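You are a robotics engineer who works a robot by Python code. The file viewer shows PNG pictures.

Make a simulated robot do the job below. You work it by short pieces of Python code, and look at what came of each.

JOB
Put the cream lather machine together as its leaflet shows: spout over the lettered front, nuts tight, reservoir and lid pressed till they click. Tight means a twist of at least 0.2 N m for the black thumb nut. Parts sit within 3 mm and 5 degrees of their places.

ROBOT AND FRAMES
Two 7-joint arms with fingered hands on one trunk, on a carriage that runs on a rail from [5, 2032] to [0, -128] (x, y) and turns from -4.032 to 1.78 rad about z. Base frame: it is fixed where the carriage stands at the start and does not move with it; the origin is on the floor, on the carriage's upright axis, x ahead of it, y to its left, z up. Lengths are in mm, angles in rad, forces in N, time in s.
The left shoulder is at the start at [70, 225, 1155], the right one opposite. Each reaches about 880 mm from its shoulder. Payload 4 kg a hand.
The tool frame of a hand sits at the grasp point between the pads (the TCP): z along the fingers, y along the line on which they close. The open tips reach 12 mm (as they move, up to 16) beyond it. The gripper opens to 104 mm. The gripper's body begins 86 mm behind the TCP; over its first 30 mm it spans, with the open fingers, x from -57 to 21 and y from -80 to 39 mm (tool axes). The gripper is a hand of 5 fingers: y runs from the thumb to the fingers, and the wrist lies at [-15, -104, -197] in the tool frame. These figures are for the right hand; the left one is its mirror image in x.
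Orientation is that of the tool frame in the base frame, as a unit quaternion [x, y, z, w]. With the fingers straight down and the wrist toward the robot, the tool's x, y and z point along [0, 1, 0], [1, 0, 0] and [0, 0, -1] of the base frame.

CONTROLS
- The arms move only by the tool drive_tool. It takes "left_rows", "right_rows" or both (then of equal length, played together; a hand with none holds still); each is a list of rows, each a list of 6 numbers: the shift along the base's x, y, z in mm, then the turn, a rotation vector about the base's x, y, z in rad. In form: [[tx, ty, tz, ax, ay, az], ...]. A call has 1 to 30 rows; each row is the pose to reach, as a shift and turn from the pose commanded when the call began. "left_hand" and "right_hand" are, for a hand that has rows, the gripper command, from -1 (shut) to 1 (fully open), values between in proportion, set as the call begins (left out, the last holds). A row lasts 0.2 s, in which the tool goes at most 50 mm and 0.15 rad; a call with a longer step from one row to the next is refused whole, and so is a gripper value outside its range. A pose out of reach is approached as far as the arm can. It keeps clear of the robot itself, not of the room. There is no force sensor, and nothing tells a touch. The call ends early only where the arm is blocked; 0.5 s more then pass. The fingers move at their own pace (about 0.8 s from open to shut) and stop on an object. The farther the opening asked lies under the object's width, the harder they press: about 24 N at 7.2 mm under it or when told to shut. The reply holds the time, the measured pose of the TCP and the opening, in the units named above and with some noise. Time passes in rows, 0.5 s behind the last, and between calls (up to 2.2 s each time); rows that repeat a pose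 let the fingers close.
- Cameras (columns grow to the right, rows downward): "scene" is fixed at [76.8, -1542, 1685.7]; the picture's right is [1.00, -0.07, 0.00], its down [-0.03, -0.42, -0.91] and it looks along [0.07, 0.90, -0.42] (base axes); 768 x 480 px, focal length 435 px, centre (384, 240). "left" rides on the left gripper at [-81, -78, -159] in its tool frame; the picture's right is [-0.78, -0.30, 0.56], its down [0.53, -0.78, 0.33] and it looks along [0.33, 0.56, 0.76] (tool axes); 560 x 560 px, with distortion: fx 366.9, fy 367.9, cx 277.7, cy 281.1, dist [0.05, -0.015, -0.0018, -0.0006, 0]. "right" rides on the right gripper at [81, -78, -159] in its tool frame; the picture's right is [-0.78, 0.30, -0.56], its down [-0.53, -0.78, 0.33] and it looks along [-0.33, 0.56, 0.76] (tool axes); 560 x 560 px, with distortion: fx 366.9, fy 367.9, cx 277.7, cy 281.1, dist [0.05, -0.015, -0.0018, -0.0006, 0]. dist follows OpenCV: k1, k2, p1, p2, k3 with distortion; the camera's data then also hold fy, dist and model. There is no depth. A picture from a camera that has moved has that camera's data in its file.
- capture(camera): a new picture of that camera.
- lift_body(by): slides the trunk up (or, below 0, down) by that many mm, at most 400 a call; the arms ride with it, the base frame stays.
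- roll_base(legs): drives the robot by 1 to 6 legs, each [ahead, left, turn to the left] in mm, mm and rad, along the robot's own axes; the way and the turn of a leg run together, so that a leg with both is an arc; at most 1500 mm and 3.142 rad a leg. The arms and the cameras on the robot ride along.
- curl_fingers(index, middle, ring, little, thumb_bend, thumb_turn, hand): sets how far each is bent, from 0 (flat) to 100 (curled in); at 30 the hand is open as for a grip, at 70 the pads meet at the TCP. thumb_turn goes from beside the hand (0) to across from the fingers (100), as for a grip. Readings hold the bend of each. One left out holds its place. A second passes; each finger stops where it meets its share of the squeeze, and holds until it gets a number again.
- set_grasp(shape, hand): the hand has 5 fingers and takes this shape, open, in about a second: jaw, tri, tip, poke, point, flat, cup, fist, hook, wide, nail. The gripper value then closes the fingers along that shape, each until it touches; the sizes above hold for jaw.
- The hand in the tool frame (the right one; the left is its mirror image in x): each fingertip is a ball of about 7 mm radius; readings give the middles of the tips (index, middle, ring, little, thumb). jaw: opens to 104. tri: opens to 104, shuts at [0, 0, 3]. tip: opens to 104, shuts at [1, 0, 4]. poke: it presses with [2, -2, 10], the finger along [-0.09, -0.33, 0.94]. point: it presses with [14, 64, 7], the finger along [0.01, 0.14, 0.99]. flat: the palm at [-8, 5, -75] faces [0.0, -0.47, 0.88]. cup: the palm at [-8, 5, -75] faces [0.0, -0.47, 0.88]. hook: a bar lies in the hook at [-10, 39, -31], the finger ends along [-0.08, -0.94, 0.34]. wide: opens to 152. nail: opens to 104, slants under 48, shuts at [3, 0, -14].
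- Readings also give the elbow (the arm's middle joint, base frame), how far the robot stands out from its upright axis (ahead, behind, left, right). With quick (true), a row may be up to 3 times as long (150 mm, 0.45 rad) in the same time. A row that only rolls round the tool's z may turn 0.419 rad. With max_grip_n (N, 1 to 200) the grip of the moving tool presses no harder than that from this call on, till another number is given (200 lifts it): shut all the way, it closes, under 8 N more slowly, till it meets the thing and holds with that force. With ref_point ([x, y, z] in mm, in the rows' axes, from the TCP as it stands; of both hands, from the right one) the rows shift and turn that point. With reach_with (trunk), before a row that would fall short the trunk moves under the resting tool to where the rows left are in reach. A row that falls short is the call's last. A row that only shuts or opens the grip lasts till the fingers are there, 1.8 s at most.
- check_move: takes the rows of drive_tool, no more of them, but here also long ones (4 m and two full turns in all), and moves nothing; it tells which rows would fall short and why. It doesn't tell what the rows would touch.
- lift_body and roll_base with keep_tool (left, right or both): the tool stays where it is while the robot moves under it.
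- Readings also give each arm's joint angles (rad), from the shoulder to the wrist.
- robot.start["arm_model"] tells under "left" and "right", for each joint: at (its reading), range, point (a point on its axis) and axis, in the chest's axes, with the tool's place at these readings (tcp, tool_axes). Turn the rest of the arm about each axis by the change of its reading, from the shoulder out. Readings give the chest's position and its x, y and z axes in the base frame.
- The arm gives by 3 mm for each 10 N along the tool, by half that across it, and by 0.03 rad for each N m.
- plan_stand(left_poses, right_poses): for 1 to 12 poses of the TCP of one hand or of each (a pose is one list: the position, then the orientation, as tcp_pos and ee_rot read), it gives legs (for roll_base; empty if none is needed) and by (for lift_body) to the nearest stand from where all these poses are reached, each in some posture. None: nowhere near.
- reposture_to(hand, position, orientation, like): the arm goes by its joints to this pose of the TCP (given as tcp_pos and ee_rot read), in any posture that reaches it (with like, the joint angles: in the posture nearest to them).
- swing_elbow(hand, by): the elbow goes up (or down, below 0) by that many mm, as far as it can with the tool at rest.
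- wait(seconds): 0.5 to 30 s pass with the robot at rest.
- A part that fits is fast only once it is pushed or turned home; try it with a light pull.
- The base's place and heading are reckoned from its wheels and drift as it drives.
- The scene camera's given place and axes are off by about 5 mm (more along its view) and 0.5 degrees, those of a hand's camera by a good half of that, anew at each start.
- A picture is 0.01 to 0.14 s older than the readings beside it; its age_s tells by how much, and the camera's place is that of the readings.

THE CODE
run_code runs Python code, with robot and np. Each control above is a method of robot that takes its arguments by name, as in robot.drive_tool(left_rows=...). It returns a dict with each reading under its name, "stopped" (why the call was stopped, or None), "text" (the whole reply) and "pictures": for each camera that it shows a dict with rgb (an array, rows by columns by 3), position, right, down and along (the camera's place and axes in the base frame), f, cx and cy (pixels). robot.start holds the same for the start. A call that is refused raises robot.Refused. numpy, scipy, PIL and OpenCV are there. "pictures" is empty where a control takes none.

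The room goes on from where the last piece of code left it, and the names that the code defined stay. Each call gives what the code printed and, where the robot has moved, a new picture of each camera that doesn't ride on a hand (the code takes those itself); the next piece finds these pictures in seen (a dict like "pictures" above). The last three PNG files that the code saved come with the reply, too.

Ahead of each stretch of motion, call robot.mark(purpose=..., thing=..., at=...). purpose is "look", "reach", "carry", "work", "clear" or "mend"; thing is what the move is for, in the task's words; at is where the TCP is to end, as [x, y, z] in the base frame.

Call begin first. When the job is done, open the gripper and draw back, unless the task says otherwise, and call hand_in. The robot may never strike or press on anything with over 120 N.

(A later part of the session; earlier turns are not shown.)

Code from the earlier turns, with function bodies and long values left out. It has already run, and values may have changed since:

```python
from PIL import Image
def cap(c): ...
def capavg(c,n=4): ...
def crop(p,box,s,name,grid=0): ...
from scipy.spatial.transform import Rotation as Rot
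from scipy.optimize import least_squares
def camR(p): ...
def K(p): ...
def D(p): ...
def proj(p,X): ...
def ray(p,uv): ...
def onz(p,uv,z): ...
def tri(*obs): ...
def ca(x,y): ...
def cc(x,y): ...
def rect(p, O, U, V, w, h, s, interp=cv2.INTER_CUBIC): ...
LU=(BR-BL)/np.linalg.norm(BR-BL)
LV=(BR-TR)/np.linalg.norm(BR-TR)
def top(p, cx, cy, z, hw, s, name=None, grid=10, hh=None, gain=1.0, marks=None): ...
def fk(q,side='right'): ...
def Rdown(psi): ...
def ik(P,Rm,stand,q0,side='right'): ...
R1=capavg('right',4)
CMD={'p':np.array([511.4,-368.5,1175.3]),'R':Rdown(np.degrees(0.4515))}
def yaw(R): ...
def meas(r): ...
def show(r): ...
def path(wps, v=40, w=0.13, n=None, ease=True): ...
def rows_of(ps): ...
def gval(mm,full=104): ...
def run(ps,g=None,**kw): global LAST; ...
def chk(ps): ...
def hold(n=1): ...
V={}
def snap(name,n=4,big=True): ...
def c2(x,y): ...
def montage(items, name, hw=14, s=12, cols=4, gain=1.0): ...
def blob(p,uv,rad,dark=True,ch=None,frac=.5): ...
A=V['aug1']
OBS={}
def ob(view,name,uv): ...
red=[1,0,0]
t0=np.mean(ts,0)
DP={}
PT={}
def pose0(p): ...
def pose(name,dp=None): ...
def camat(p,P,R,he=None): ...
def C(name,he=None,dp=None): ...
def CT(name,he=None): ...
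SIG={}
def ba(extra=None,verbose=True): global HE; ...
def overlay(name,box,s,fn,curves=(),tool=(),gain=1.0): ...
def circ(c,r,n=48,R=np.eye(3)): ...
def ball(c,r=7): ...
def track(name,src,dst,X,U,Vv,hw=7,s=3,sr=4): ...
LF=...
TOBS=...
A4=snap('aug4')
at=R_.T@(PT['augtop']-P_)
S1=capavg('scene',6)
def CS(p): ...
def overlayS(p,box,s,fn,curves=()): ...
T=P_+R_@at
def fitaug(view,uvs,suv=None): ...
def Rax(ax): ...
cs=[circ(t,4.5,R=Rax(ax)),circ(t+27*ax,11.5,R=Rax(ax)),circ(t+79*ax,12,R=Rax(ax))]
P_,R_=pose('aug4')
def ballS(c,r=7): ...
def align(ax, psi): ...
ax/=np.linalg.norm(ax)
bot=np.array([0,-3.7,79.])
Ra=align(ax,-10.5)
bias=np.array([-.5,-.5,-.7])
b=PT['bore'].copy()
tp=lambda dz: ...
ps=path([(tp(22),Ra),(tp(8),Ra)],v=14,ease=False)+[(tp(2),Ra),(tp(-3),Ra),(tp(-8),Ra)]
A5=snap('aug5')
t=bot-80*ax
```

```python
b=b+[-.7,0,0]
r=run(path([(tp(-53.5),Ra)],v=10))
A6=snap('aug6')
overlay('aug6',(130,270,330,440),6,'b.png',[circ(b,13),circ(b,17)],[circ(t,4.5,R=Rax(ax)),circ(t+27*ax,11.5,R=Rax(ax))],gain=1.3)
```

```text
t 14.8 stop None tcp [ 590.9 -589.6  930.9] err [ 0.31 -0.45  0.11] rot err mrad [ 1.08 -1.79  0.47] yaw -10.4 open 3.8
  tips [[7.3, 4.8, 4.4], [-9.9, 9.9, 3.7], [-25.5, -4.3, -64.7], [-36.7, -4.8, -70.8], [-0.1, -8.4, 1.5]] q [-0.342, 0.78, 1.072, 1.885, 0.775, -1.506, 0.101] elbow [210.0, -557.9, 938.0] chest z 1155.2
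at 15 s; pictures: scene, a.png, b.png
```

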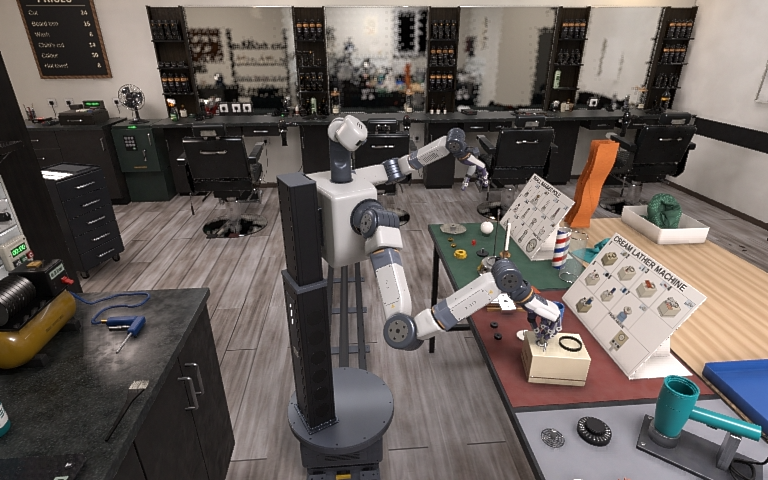

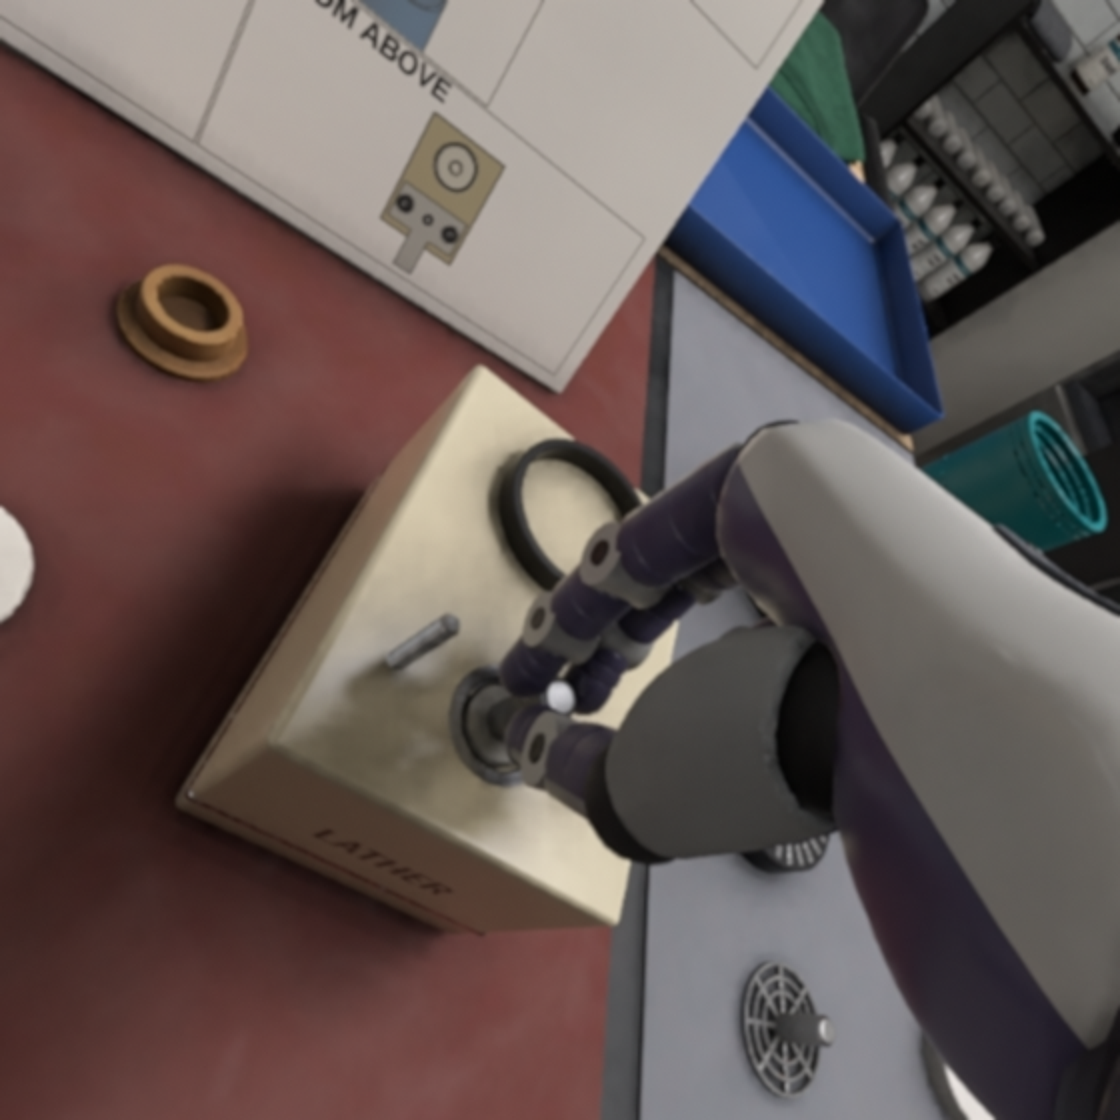

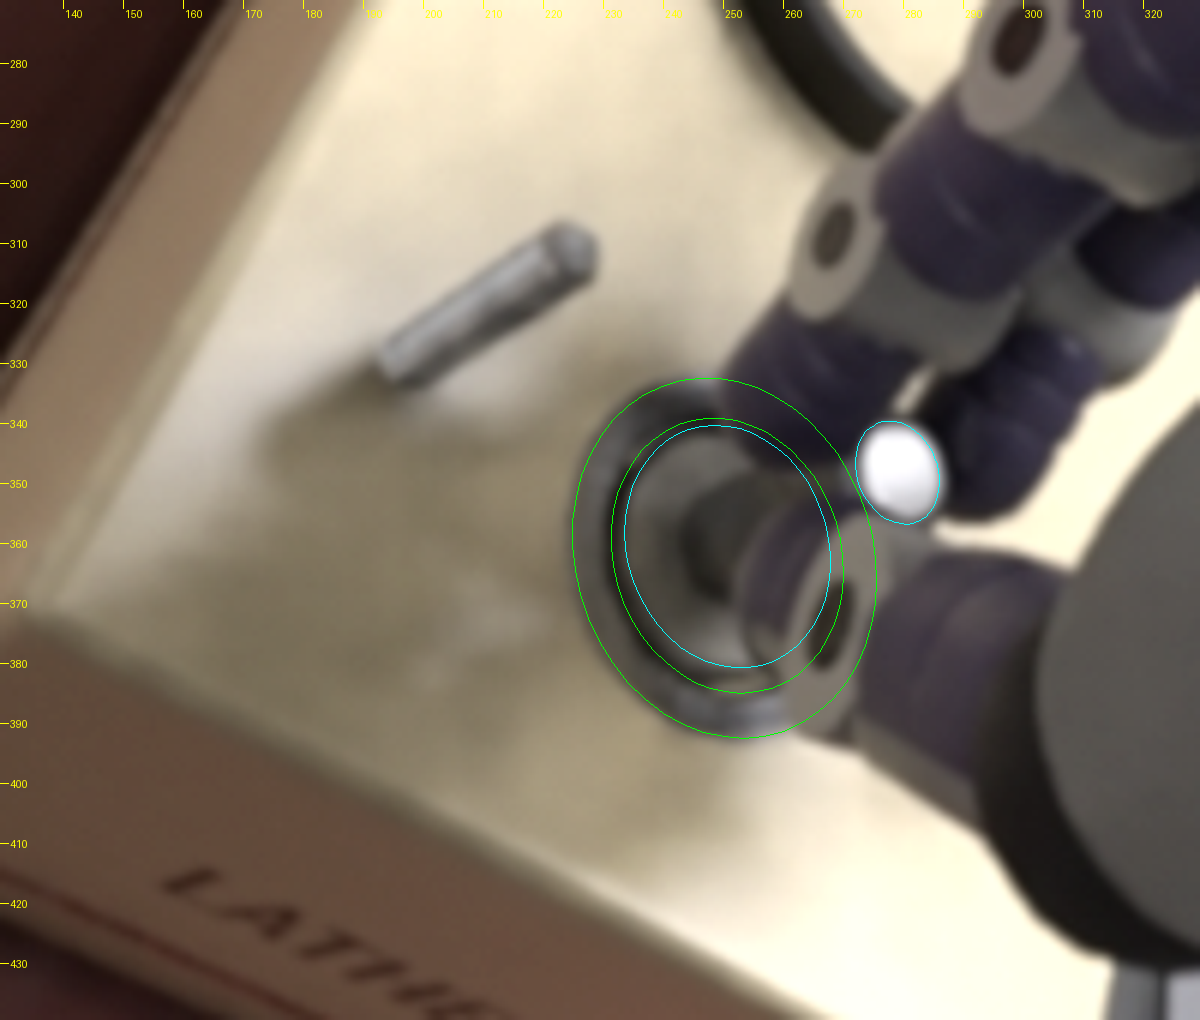

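```python
ob('aug5','s1',blob(A5,(187,337.5),6,dark=False)); ob('aug5','boxFL',c2(221,778)); ob('aug5','boxFR',c2(530,932)); ob('aug5','boxBL',c2(425,429)); ob('aug6','boxFL',c2(272,741)); ob('aug6','boxFR',c2(619,925)); ob('aug6','boxBL',c2(480,365))
ob('aug6','s1',(224.8,310.8)); SIG[('aug6','s1')]=.6
for v in ['aug5','aug6']:
    for n in LF:
        if ('aug4',n) in OBS and n in PT: track(n,'aug4',v,PT[n],LU,LV,hw=11,sr=5)
ba(verbose=False)
for n in ['bore','s1','s2','boxFL','boxFR','boxBL']: print(n,PT[n],[(k[0],(proj(C(k[0]),PT[n])[0]-uv).round(1).tolist()) for k,uv in OBS.items() if k[1]==n])
for P,ps_ in [([600,-590,1010],20),([610,-590,1010],30),([620,-570,1020],30),([600,-590,1000],45)]:
    c=camat(A,np.array(P,float),Rdown(ps_)); print(P,ps_,proj(c,[PT['s1'],PT['s2'],PT['bore']+[0,0,26],PT['bore']+[75,-15,8]]).round().tolist())
g=PT['gc']; gy=np.degrees(np.arctan2(*(PT['g1']-PT['g2'])[[1,0]])); print(g,gy,np.linalg.norm(PT['g1']-PT['g2']))
chk(path([([600,-590,1005],Rdown(25)),([690,-300,1000],Rdown(85)),([g[0],g[1]-5,900],Rdown(gy+90)),([g[0],g[1],820],Rdown(gy+90))]))
```

```text
HE [-0.83  1.21  2.11 -0.19  7.78 -4.17] +- [0.84 1.19 1.62 2.36 1.84 1.98] cost 26.2
bore [ 592.81 -591.35  903.75] [('R0', [-0.2, -0.1]), ('R1', [0.0, -0.1]), ('S', [-0.2, -0.1]), ('aug4', [0.5, 0.3])]
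s1 [ 600.74 -557.16  932.67] [('aug4', [-0.5, -0.1]), ('S', [0.2, 0.2]), ('aug5', [0.1, 0.1]), ('aug6', [0.6, 0.2])]
s2 [ 586.83 -628.07  932.24] [('aug4', [0.1, -0.1]), ('R1', [-0.4, 0.2]), ('S', [0.4, -0.3])]
boxFL [ 570.45 -532.04  902.24] [('aug1', [0.2, 0.3]), ('R0', [0.2, -0.3]), ('S', [-0.2, 0.3]), ('aug4', [1.2, -0.9]), ('aug5', [-0.5, 0.1]), ('aug6', [-0.3, 0.3])]
boxFR [ 548.68 -640.31  901.73] [('aug4', [0.2, 0.6]), ('R0', [-0.4, 0.0]), ('S', [-0.4, -0.1]), ('aug5', [0.2, -0.3]), ('aug6', [-0.2, -0.2])]
boxBL [ 719.93 -561.15  901.83] [('aug4', [-0.1, 0.2]), ('R0', [-0.1, 0.5]), ('S', [0.0, 0.2]), ('aug5', [-0.2, -0.2]), ('aug6', [0.2, -0.2])]
[600, -590, 1010] 20 [[181.0, 336.0], [236.0, 430.0], [205.0, 383.0], [268.0, 333.0]]
[610, -590, 1010] 30 [[175.0, 339.0], [216.0, 446.0], [191.0, 391.0], [266.0, 353.0]]
[620, -570, 1020] 30 [[173.0, 375.0], [214.0, 484.0], [189.0, 428.0], [264.0, 383.0]]
[600, -590, 1000] 45 [[204.0, 323.0], [219.0, 438.0], [208.0, 377.0], [287.0, 366.0]]
[ 724.25 -165.17  808.1 ] 13.029220002884877 72.38454228415968
every row is in reach
right fingertips at the last pose, as now bent (base frame): [[715.0, -163.0, 815.0], [732.0, -154.0, 815.0], [750.0, -164.0, 884.0], [761.0, -162.0, 890.0], [726.0, -173.0, 817.0]]
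at 15 s; pictures: scene
```

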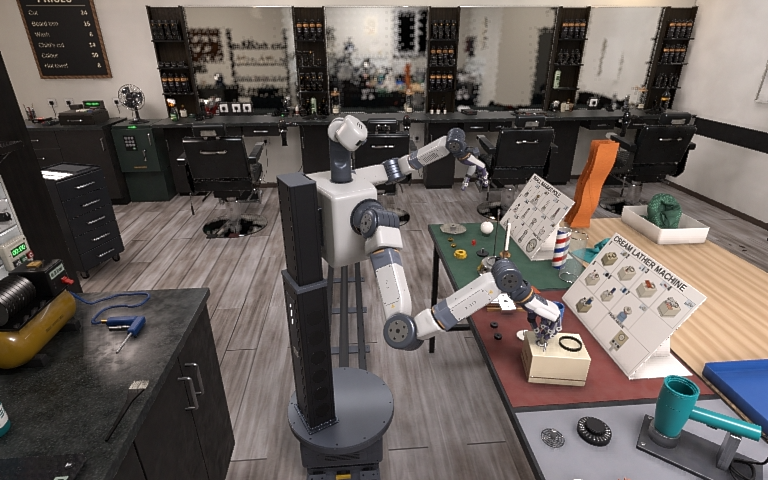

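```python
robot.mark(purpose='clear',thing='auger',at=[600,-585,1000])
P=CMD['p'].copy()
r=run(hold(1)+path([(P+[0,0,28],Rdown(-8)),([600,-585,1000],Rdown(45))],v=25),g=gval(26))
B1=snap('g0')
robot.mark(purpose='reach',thing='gasket',at=[g[0],g[1],815])
r=robot.set_grasp(shape='nail',hand='right'); LAST=r; show(r)
B1b=snap('g0b',big=False); Image.fromarray(B1b['rgb']).resize((1120,1120),Image.BICUBIC).save('c.png')
b=PT['bore']
overlay('g0',(140,280,300,470),6,'b.png',[circ(b,13),circ(b,17),circ(b+[0,0,26],5),circ(PT['s1'],3),circ(PT['s2'],3)],[],gain=1.1)
```

```text
t 18.3 stop None tcp [ 599.1 -585.5  999.4] err [-0.9 -0.5 -0.6] rot err mrad [-2.93  3.38 -0.49] yaw 45.0 open 25.6
  tips [[8.7, 19.6, 3.6], [-9.1, 20.2, 3.9], [-25.2, -7.1, -54.6], [-36.2, -8.7, -61.5], [-0.2, -21.8, 3.3]] q [-0.237, 1.121, 1.066, 1.401, 1.428, -1.777, -0.803] elbow [279.1, -589.9, 1024.7] chest z 1155.2
t 19.2 stop None tcp [ 599.2 -585.6  999.5] err [-0.8 -0.6 -0.5] rot err mrad [-1.85  0.77 -0.49] yaw 45.0 open 96.7
  tips [[1.4, 58.1, 2.4], [-9.2, -2.9, -46.6], [-25.2, -7.1, -54.6], [-36.2, -8.7, -61.5], [-0.8, -58.9, 1.8]] q [-0.236, 1.121, 1.066, 1.401, 1.428, -1.777, -0.801] elbow [278.4, -589.1, 1023.8] chest z 1155.2
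at 20 s; pictures: scene, a.png, c.png, b.png
```

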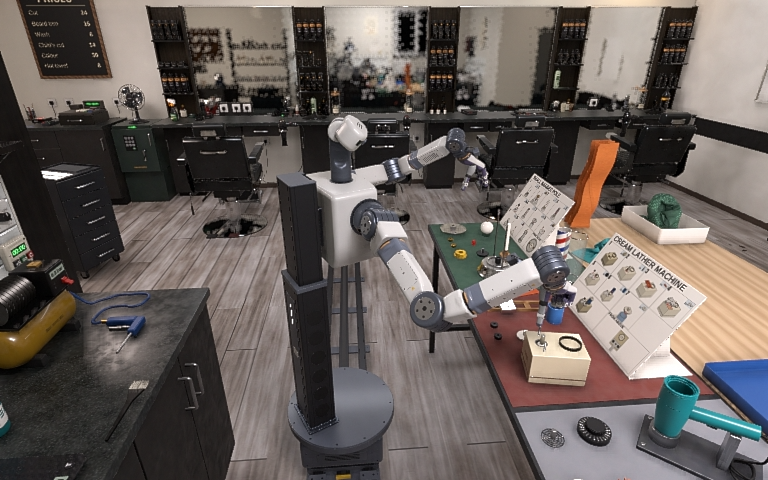

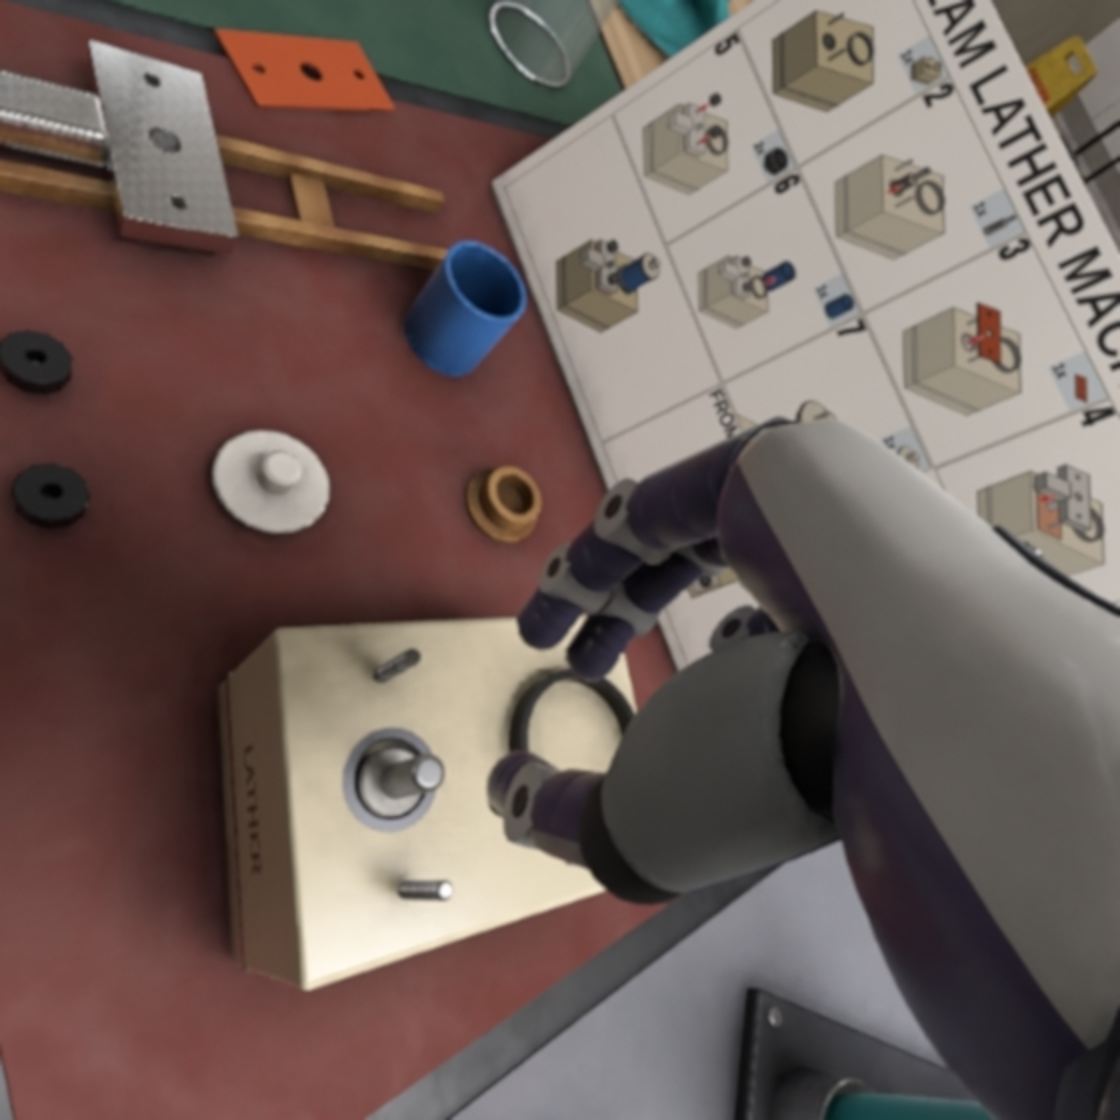

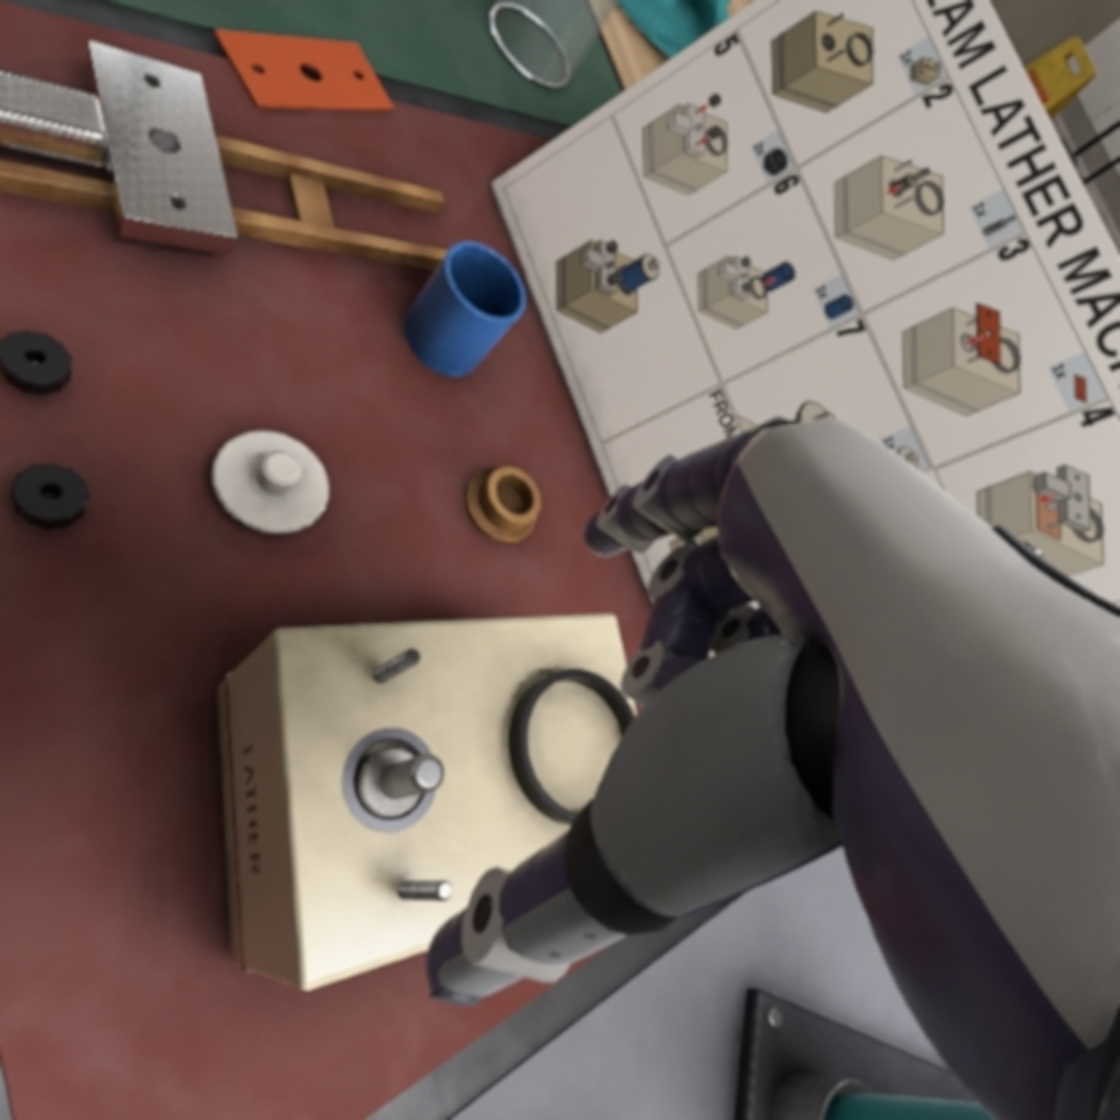

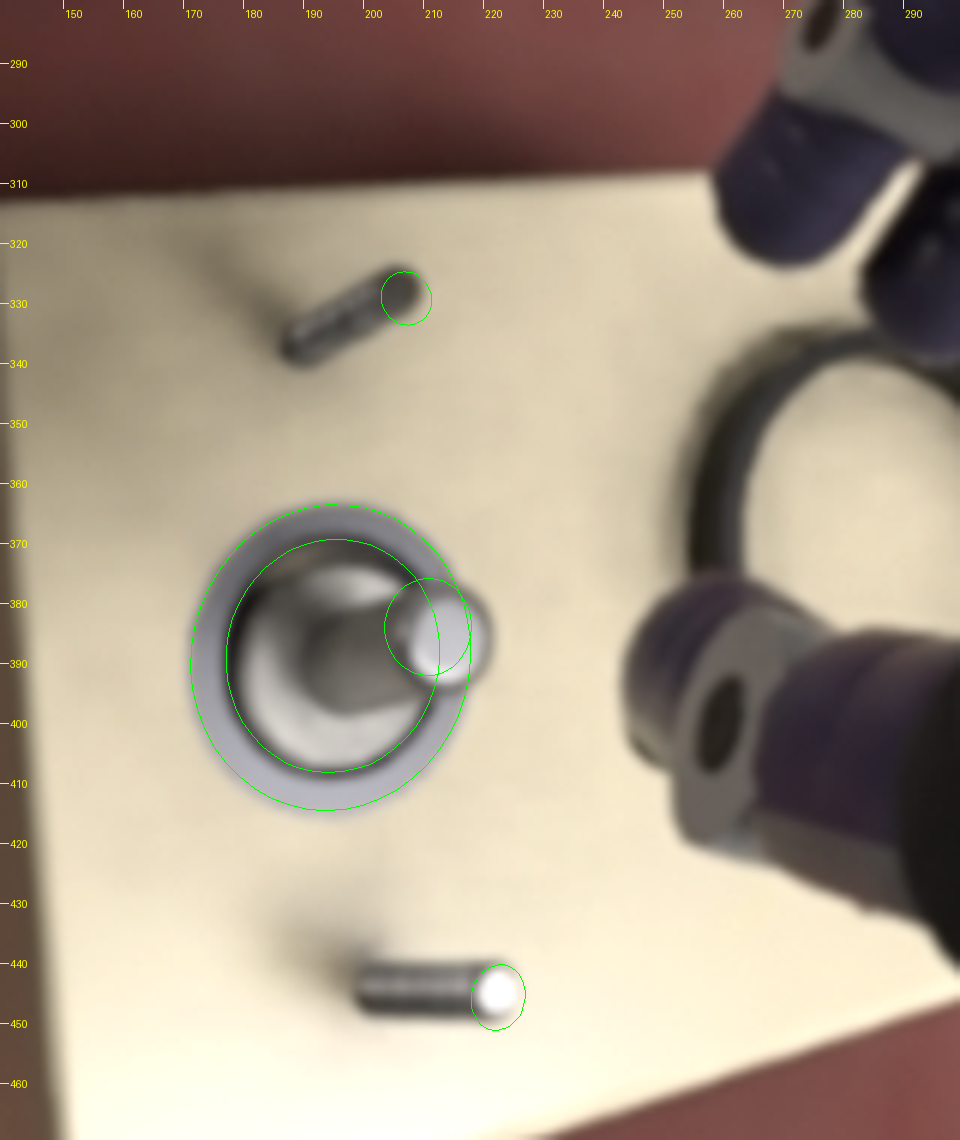

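```python
v='g0'; p=B1
for n,rad,kw in [('nut1',7,{}),('nut2',7,{}),('gc',9,dict(ch=red)),('g1',5,dict(ch=red)),('g2',5,dict(ch=red))]: ob(v,n,blob(p,proj(C(v),PT[n])[0],rad,**kw))
ob(v,'s1',(206,327.7)); ob(v,'s2',(222.3,444.8)); ob(v,'bore',(194.8,389.2)); ob(v,'boxFL',c2(275,629)); ob(v,'boxFR',c2(306,991)); ob(v,'boxBL',c2(615.7,613.5)); ob(v,'leafBL',c2(492,181)); ob(v,'gBR',c2(394,111)); ob(v,'spBR',c2(238,236))
SIG[(v,'s1')]=.4; SIG[(v,'s2')]=.3
for n in LF:
    if n in PT and n not in('Lfrom','Llid','Lfa','Li7'): track(n,'aug1' if ('aug1',n) in OBS else 'R0',v,PT[n],LU,LV,hw=11,sr=5)
ba(verbose=False)
def rep(ns):
    for n in ns: print(n,PT[n],[(k[0],(proj(C(k[0]),PT[n])[0]-uv).round(1).tolist()) for k,uv in OBS.items() if k[1]==n])
rep(['bore','s1','s2','boxFL','boxFR','boxBL','gc','g1','g2','gBR','nut1','nut2','spBR'])
montage([(k[0]+' '+k[1],V[k[0]],uv) for k,uv in OBS.items() if k[0]==v and k[1][0]!='L'],'a.png',hw=10,s=11,cols=6,gain=1.3)
top(C('g0'),724,-165,808,60,9,'b.png',10,hh=65,gain=1.2)
```

```text
HE [-0.42  0.58  1.26 -0.15  7.53 -4.02] +- [0.61 0.68 1.13 1.63 1.47 1.77] cost 39.6
bore [ 592.49 -591.92  903.23] [('R0', [-0.2, 0.2]), ('R1', [-0.1, 0.0]), ('S', [-0.1, 0.5]), ('aug4', [1.1, 0.5]), ('g0', [0.1, -0.3])]
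s1 [ 599.95 -556.47  933.76] [('aug4', [-0.8, -0.1]), ('S', [0.1, 0.0]), ('aug5', [0.1, 0.1]), ('aug6', [0.6, 0.3]), ('g0', [0.4, 0.1])]
s2 [ 586.37 -627.88  933.1 ] [('aug4', [0.4, -0.2]), ('R1', [-0.2, 0.0]), ('S', [0.5, -0.2]), ('g0', [-0.1, -0.0])]
boxFL [ 569.62 -531.24  903.65] [('aug1', [0.3, 0.5]), ('R0', [0.1, -0.6]), ('S', [-0.3, 0.0]), ('aug4', [0.7, -0.9]), ('aug5', [-0.8, 0.1]), ('aug6', [-0.6, 0.4]), ('g0', [0.9, 0.7])]
boxFR [ 548.28 -640.26  902.06] [('aug4', [0.4, 0.3]), ('R0', [-0.5, -0.0]), ('S', [-0.4, 0.0]), ('aug5', [0.5, -0.6]), ('aug6', [-0.1, -0.4]), ('g0', [-0.9, -0.1])]
boxBL [ 718.71 -560.33  903.44] [('aug4', [-0.3, 0.1]), ('R0', [-0.1, 0.3]), ('S', [-0.1, 0.1]), ('aug5', [-0.1, -0.3]), ('aug6', [0.4, -0.4]), ('g0', [-0.3, 0.5])]
gc [ 723.61 -164.8   808.64] [('R0', [-0.0, 0.0]), ('R1', [-0.0, -0.0]), ('S', [0.1, 0.0]), ('g0', [0.0, -0.0])]
g1 [ 758.6  -157.06  809.07] [('R0', [-0.0, -0.0]), ('R1', [0.1, 0.0]), ('S', [0.2, -0.0]), ('g0', [-0.1, 0.0])]
g2 [ 688.56 -173.15  808.9 ] [('R0', [-0.0, 0.0]), ('R1', [0.1, 0.0]), ('S', [0.3, 0.1]), ('g0', [-0.0, -0.0])]
gBR [ 779.38 -177.54  806.92] [('aug1', [-0.2, -0.2]), ('R1', [-0.4, 0.4]), ('R0', [-0.3, 0.4]), ('S', [-0.1, -0.1]), ('aug2', [0.2, 0.1]), ('g0', [0.7, -0.2])]
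nut1 [ 534.94 -375.7   820.86] [('R0', [-0.0, -0.0]), ('R1', [-0.1, 0.1]), ('aug1', [0.1, 0.0]), ('S', [0.1, -0.2]), ('aug2', [-0.0, -0.1]), ('g0', [-0.0, -0.0])]
nut2 [ 527.71 -437.15  820.49] [('R0', [0.0, -0.1]), ('R1', [0.0, 0.1]), ('aug1', [0.1, -0.0]), ('S', [-0.1, -0.1]), ('aug2', [-0.1, 0.0]), ('g0', [-0.0, 0.0])]
spBR [ 630.93 -313.38  832.03] [('aug1', [-0.5, -0.2]), ('R1', [0.5, -0.7]), ('R0', [1.1, 0.2]), ('aug2', [0.2, 0.0]), ('g0', [-0.9, 0.2])]
at 20 s; pictures: a.png, b.png
```

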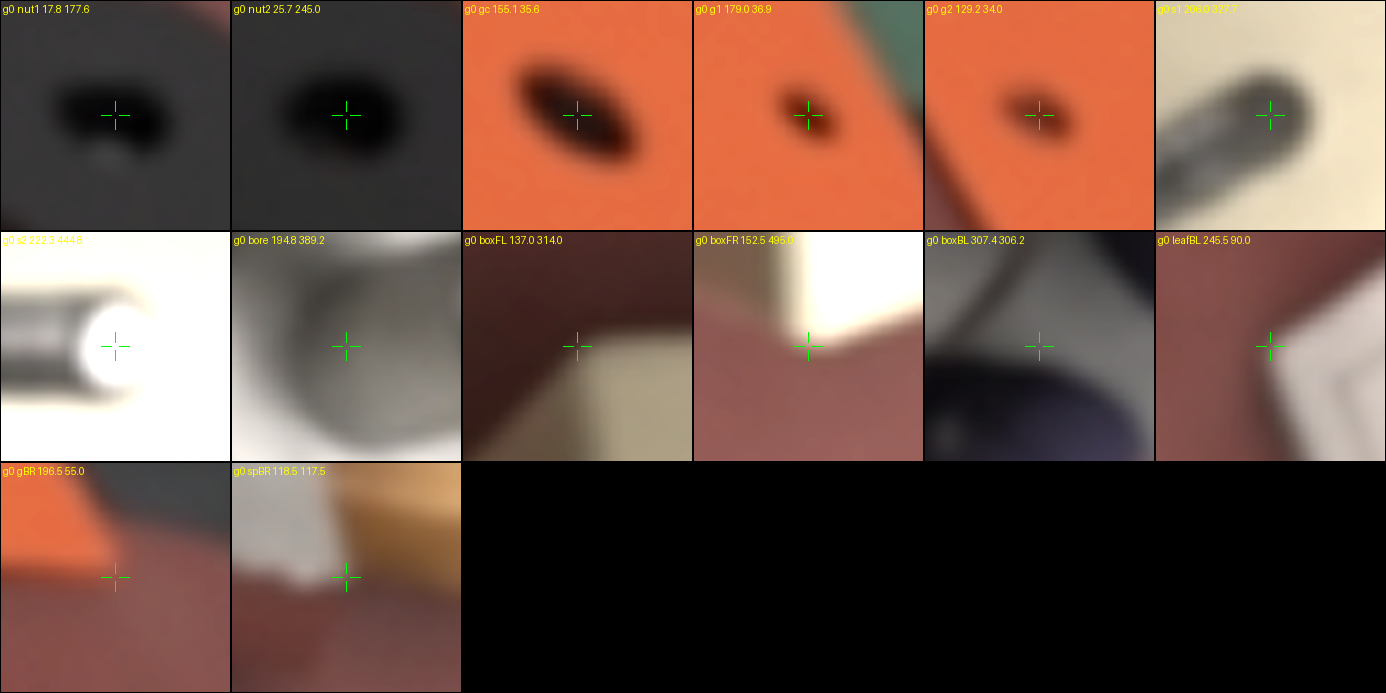

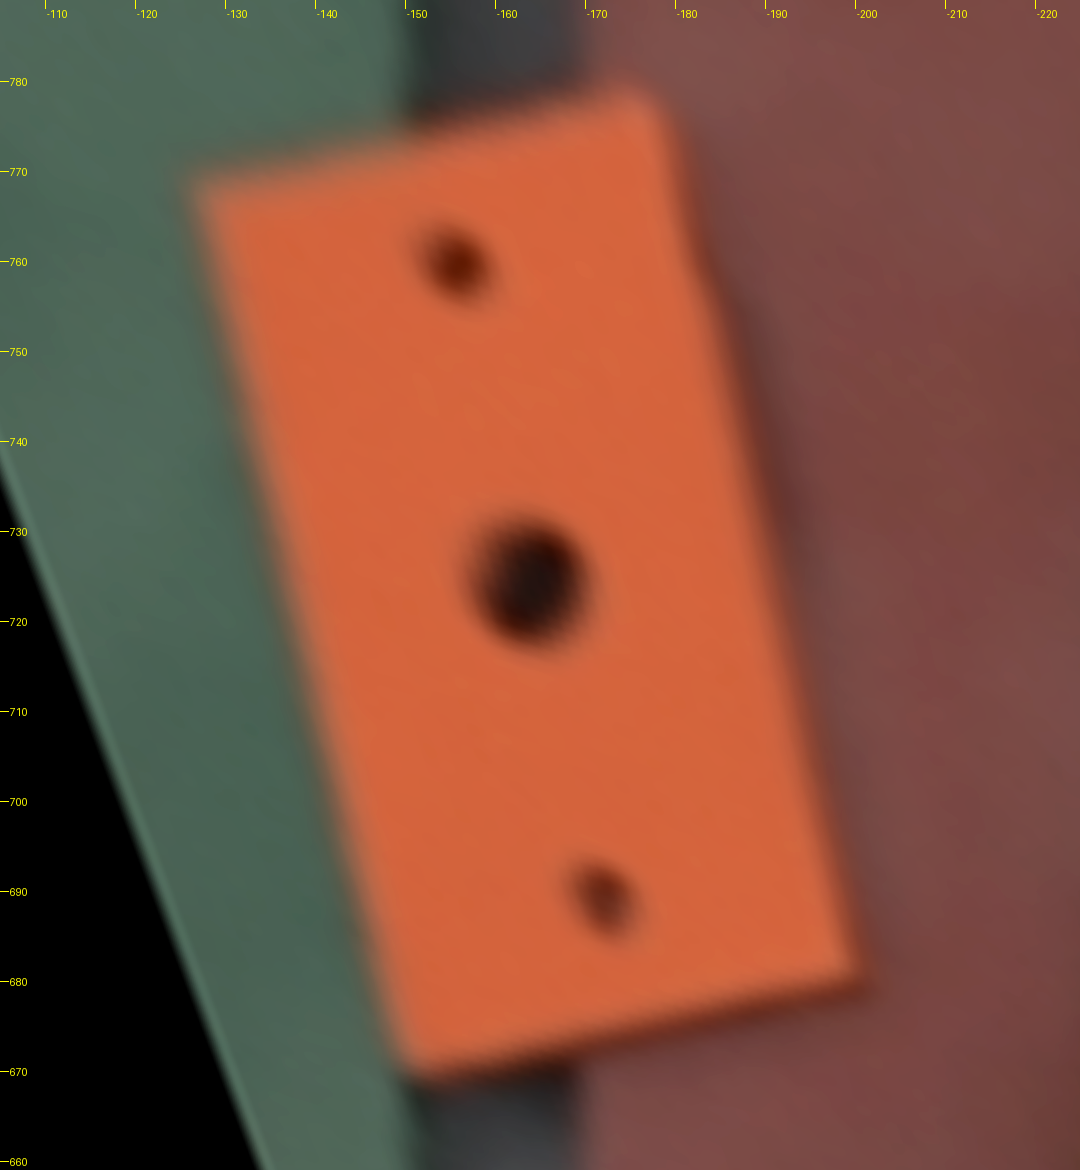

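```python
g=PT['gc'].copy(); gy=np.degrees(np.arctan2(*(PT['g1']-PT['g2'])[[1,0]])); Rgk=Rdown(gy+90); print(gy)
ps=path([([670,-370,985],Rdown(85)),([g[0]-4,g[1]-22,900],Rgk),([g[0],g[1],850],Rgk)],v=42); chk(ps)
r=run(ps,g=gval(60)); print(r['right_bend'])
G1=snap('g1')
overlay('g1',(150,230,350,480),5,'b.png',[circ(PT[n],3.5) for n in['g1','g2']]+[circ(g,7)],[ball(x) for x in G1['tips'][[0,4]]],gain=1.5)
```

```text
12.939274579952459
every row is in reach
right fingertips at the last pose, as now bent (base frame): [[711.0, -109.0, 847.0], [733.0, -166.0, 896.0], [749.0, -166.0, 904.0], [761.0, -166.0, 911.0], [737.0, -223.0, 847.0]]
t 25.9 stop None tcp [ 723.2 -164.6  850.8] err [-0.41  0.2   0.8 ] rot err mrad [-1.99 -0.23  0.56] yaw 103.0 open 60.3
  tips [[-0.6, 36.9, -5.3], [-8.6, -2.3, -47.3], [-25.2, -7.1, -54.6], [-36.2, -8.7, -61.5], [-0.4, -38.4, -6.3]] q [0.965, 0.639, -0.501, 0.899, 1.41, -1.602, -1.356] elbow [458.9, -369.8, 1012.1] chest z 1158.9
[50.0, 93.0, 95.0, 96.0, 38.0, 100.0]
at 26 s; pictures: scene, a.png, b.png
```

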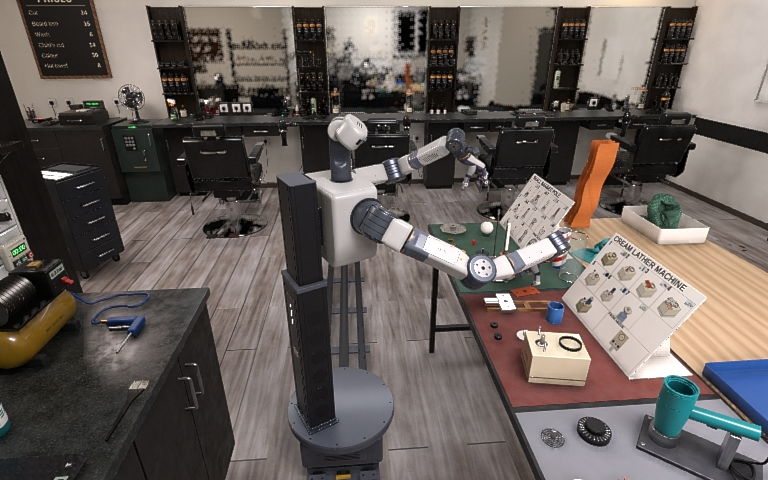

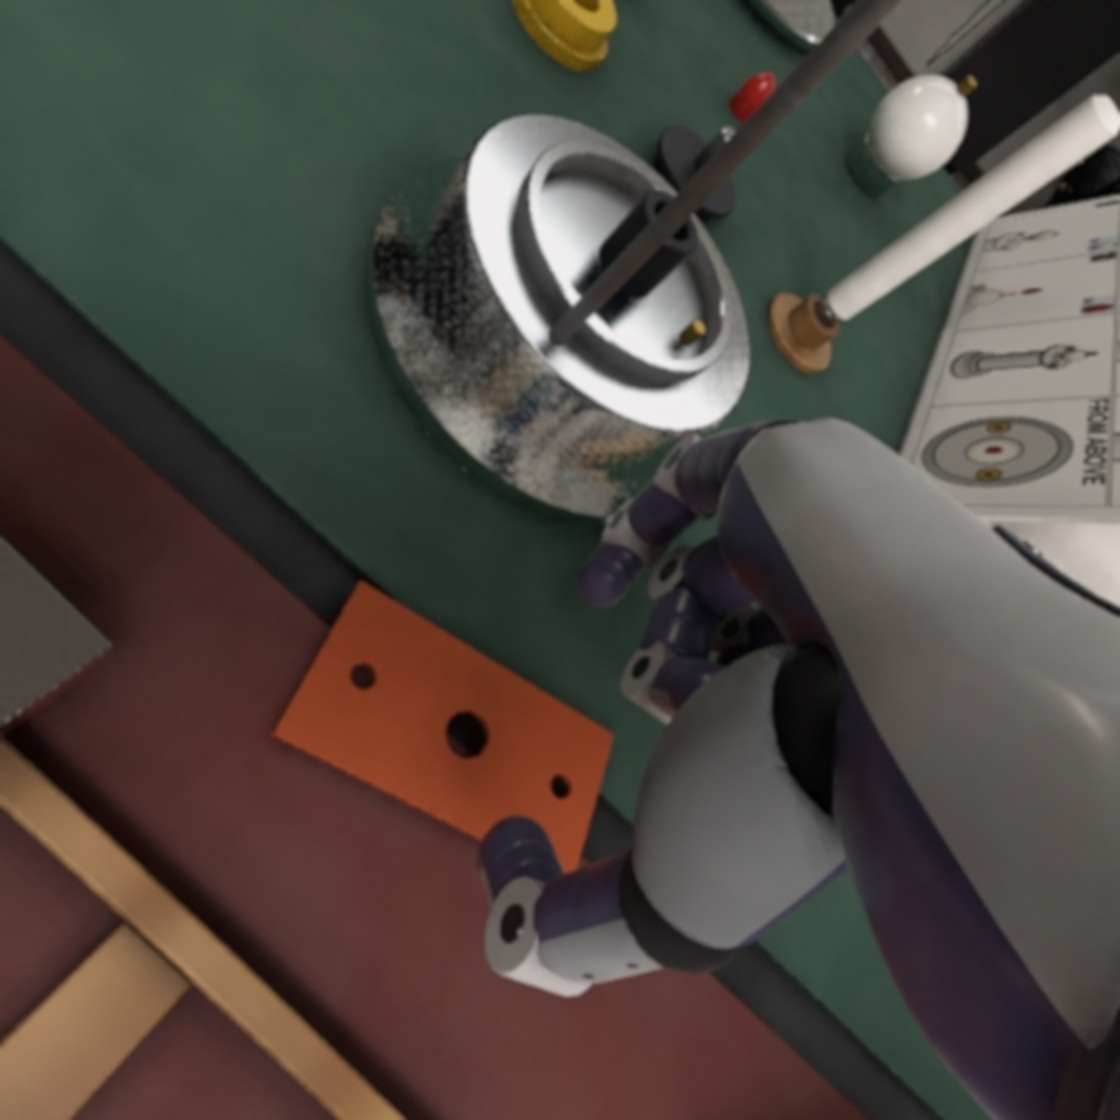

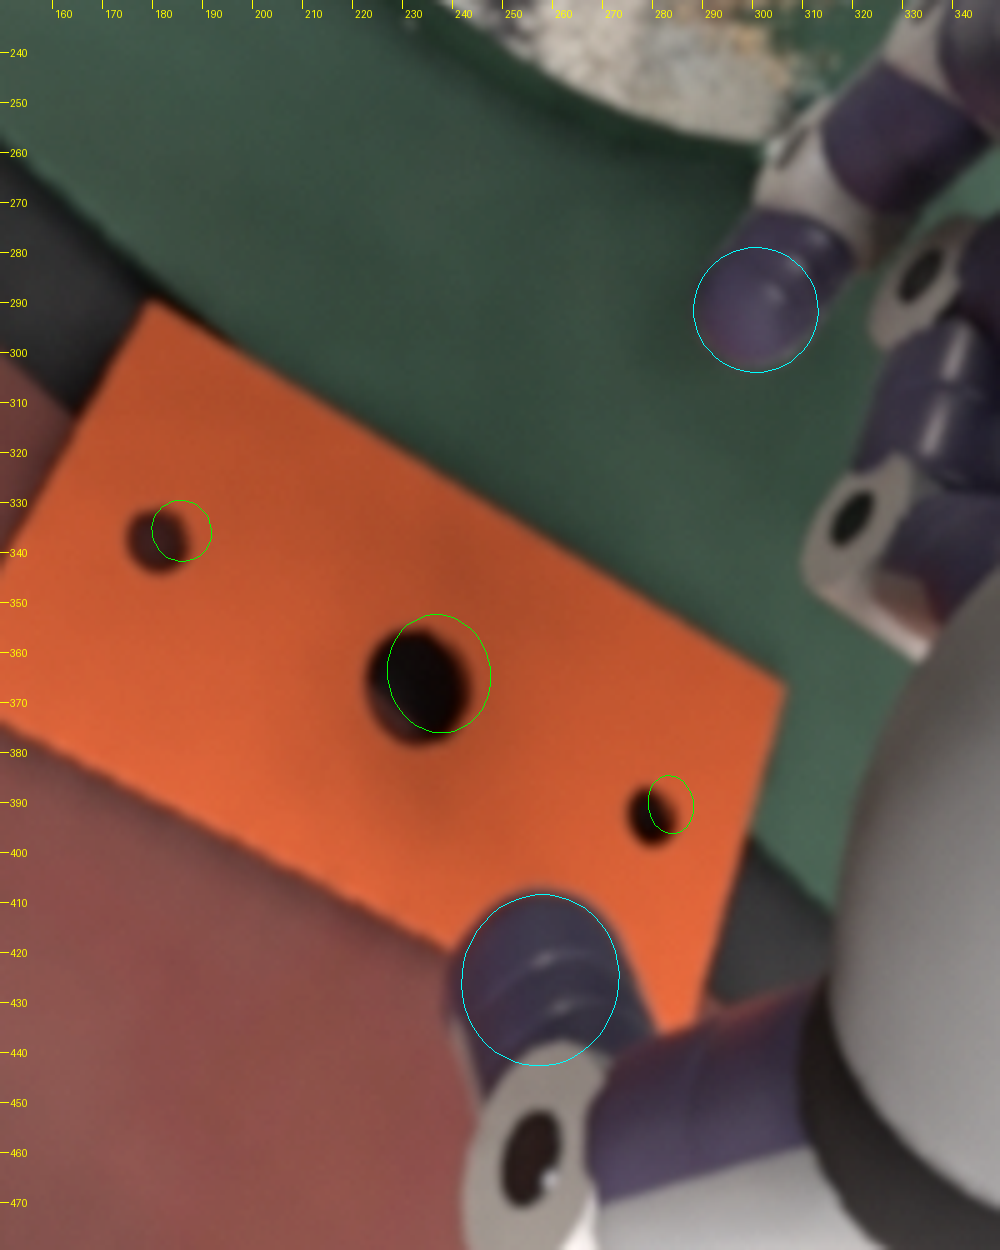

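```python
v='g1'; p=G1
for n,uv,rad in [('gc',(233,367),17),('g1',(280,393),10),('g2',(181,337.5),11)]: ob(v,n,blob(p,uv,rad,ch=red,frac=.6))
ob(v,'spBL',c2(113,647)); ob('g0','spBL',c2(201,72)); ob('R1','spBL',c2(274,512)); ob('R0','spBL',ca(202,338)); SIG['spBL']=.7
TOBS+=[('g1',G1['tips'][0],np.array([300.5,290.5]),2),('g1',G1['tips'][4],np.array([256.3,425]),3)]
ba(verbose=False)
rep(['bore','s1','s2','gc','g1','g2','gBR','nut1','nut2','spBR','spBL'])
for k in DP: print(k,DP[k])
print(G1['position']-(G1['tcp']+G1['R']@t0))
```

```text
HE [-1.27  1.51  2.54  1.27  7.91 -2.43] +- [0.47 0.44 0.86 1.46 1.37 1.41] cost 44.4
bore [ 592.86 -592.72  902.53] [('R0', [-0.2, 0.2]), ('R1', [-0.1, 0.0]), ('S', [-0.1, 0.5]), ('aug4', [1.1, 0.4]), ('g0', [0.1, -0.3])]
s1 [ 600.3  -557.32  932.95] [('aug4', [-0.8, -0.1]), ('S', [0.1, 0.0]), ('aug5', [0.1, 0.1]), ('aug6', [0.6, 0.3]), ('g0', [0.4, 0.2])]
s2 [ 586.77 -628.51  932.5 ] [('aug4', [0.4, -0.3]), ('R1', [-0.3, 0.0]), ('S', [0.5, -0.3]), ('g0', [-0.1, -0.0])]
gc [ 723.55 -166.39  806.88] [('R0', [0.1, 0.1]), ('R1', [0.0, 0.1]), ('S', [0.1, 0.1]), ('g0', [0.0, 0.0]), ('g1', [0.1, -0.1])]
g1 [ 758.47 -158.59  807.24] [('R0', [0.0, 0.0]), ('R1', [0.0, 0.1]), ('S', [0.2, 0.0]), ('g0', [-0.1, 0.0]), ('g1', [0.1, -0.0])]
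g2 [ 688.44 -174.58  807.25] [('R0', [-0.1, 0.0]), ('R1', [-0.0, 0.0]), ('S', [0.2, 0.1]), ('g0', [-0.2, -0.2]), ('g1', [0.0, 0.2])]
gBR [ 779.45 -178.83  805.06] [('aug1', [-0.2, -0.2]), ('R1', [-0.4, 0.3]), ('R0', [-0.3, 0.3]), ('S', [-0.1, -0.1]), ('aug2', [0.2, 0.2]), ('g0', [0.8, -0.2])]
nut1 [ 535.27 -377.02  819.67] [('R0', [-0.0, 0.0]), ('R1', [-0.1, 0.1]), ('aug1', [0.1, -0.0]), ('S', [0.1, -0.2]), ('aug2', [-0.0, -0.1]), ('g0', [-0.1, -0.0])]
nut2 [ 528.08 -438.4   819.46] [('R0', [-0.0, -0.1]), ('R1', [0.0, 0.0]), ('aug1', [0.1, -0.1]), ('S', [-0.1, -0.1]), ('aug2', [-0.0, -0.0]), ('g0', [-0.1, 0.0])]
spBR [ 631.21 -314.66  830.56] [('aug1', [-0.5, -0.2]), ('R1', [0.5, -0.7]), ('R0', [1.1, 0.2]), ('aug2', [0.2, 0.1]), ('g0', [-0.8, 0.2])]
spBL [ 641.26 -214.87  830.6 ] [('g1', [-0.1, -0.4]), ('g0', [0.1, 0.6]), ('R1', [0.6, -0.5]), ('R0', [-0.0, -0.0])]
R0 [-0.73  0.3  -1.37  0.72  1.02 -0.17]
R1 [-0.09  0.23 -0.24  0.58  0.41 -0.16]
S [ 0.55 -1.67 -1.55 -1.6  -7.34  6.18]
aug1 [-0.25 -0.29  0.13 -0.63  0.29 -1.28]
aug2 [ 0.07 -0.14 -0.56  0.18  0.34  0.1 ]
aug4 [ 0.39  0.2  -0.17 -0.87  0.66  0.33]
aug5 [-0.02  0.1   0.11 -0.08 -0.06  0.41]
aug6 [ 0.03  0.03  0.68  0.32 -1.25  0.38]
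g0 [-0.24 -0.61  0.11  0.46  0.19  0.11]
g1 [ 0.17  0.4   0.28  0.06 -0.13 -0.02]
[ 2.12 -1.02 -1.28]
at 26 s; pictures: none, as the robot has not moved
```

```python
g=(PT['g1']+PT['g2']+PT['gc'])/3; gy=np.degrees(np.arctan2(*(PT['g1']-PT['g2'])[[1,0]])); Rgk=Rdown(gy+90)
bias=pose('g1')[0]-CMD['p']; print(bias,gy)
P=np.array([g[0],g[1],806.])-Rgk@np.array([0,-.7,0])-bias
robot.mark(purpose='reach',thing='gasket',at=P.tolist())
r=run(path([(P+[0,0,14],Rgk),(P+[0,0,4],Rgk)],v=16,ease=False)+[(P+[0,0,1],Rgk),(P,Rgk)],g=gval(57)); print(r['right_bend'])
G2=snap('g2',big=False)
def rectc(c,yawdeg,l,w): R=Rot.from_euler('z',yawdeg,degrees=True).as_matrix(); k=np.array([[1,1],[1,-1],[-1,-1],[-1,1],[1,1]])*[l/2,w/2]; k=np.concatenate([np.linspace(k[i],k[i+1],8) for i in range(4)]); return np.array(c)+np.c_[k,0*k[:,0]]@R.T
overlay('g2',(170,240,370,480),5,'b.png',[circ(PT[n],3.5) for n in['g1','g2']]+[circ(g,7),rectc(g,gy,100,50)],[ball(x) for x in G2['tips'][[0,4]]],gain=1.8)
```

```text
[0.   0.48 0.6 ] 12.860826575992656
t 27.4 stop None tcp [ 723.6 -167.5  804.6] err [ 0.27 -1.19 -0.8 ] rot err mrad [-1.99 -0.22 -0.06] yaw 102.9 open 57.0
  tips [[-0.2, 34.3, -6.3], [-8.6, -2.3, -47.3], [-25.2, -7.1, -54.6], [-36.2, -8.7, -61.5], [-0.5, -35.8, -8.0]] q [0.918, 0.611, -0.501, 0.829, 1.396, -1.538, -1.435] elbow [454.6, -362.5, 999.4] chest z 1158.9
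[53.0, 93.0, 95.0, 96.0, 38.0, 100.0]
at 27 s; pictures: scene, b.png
```

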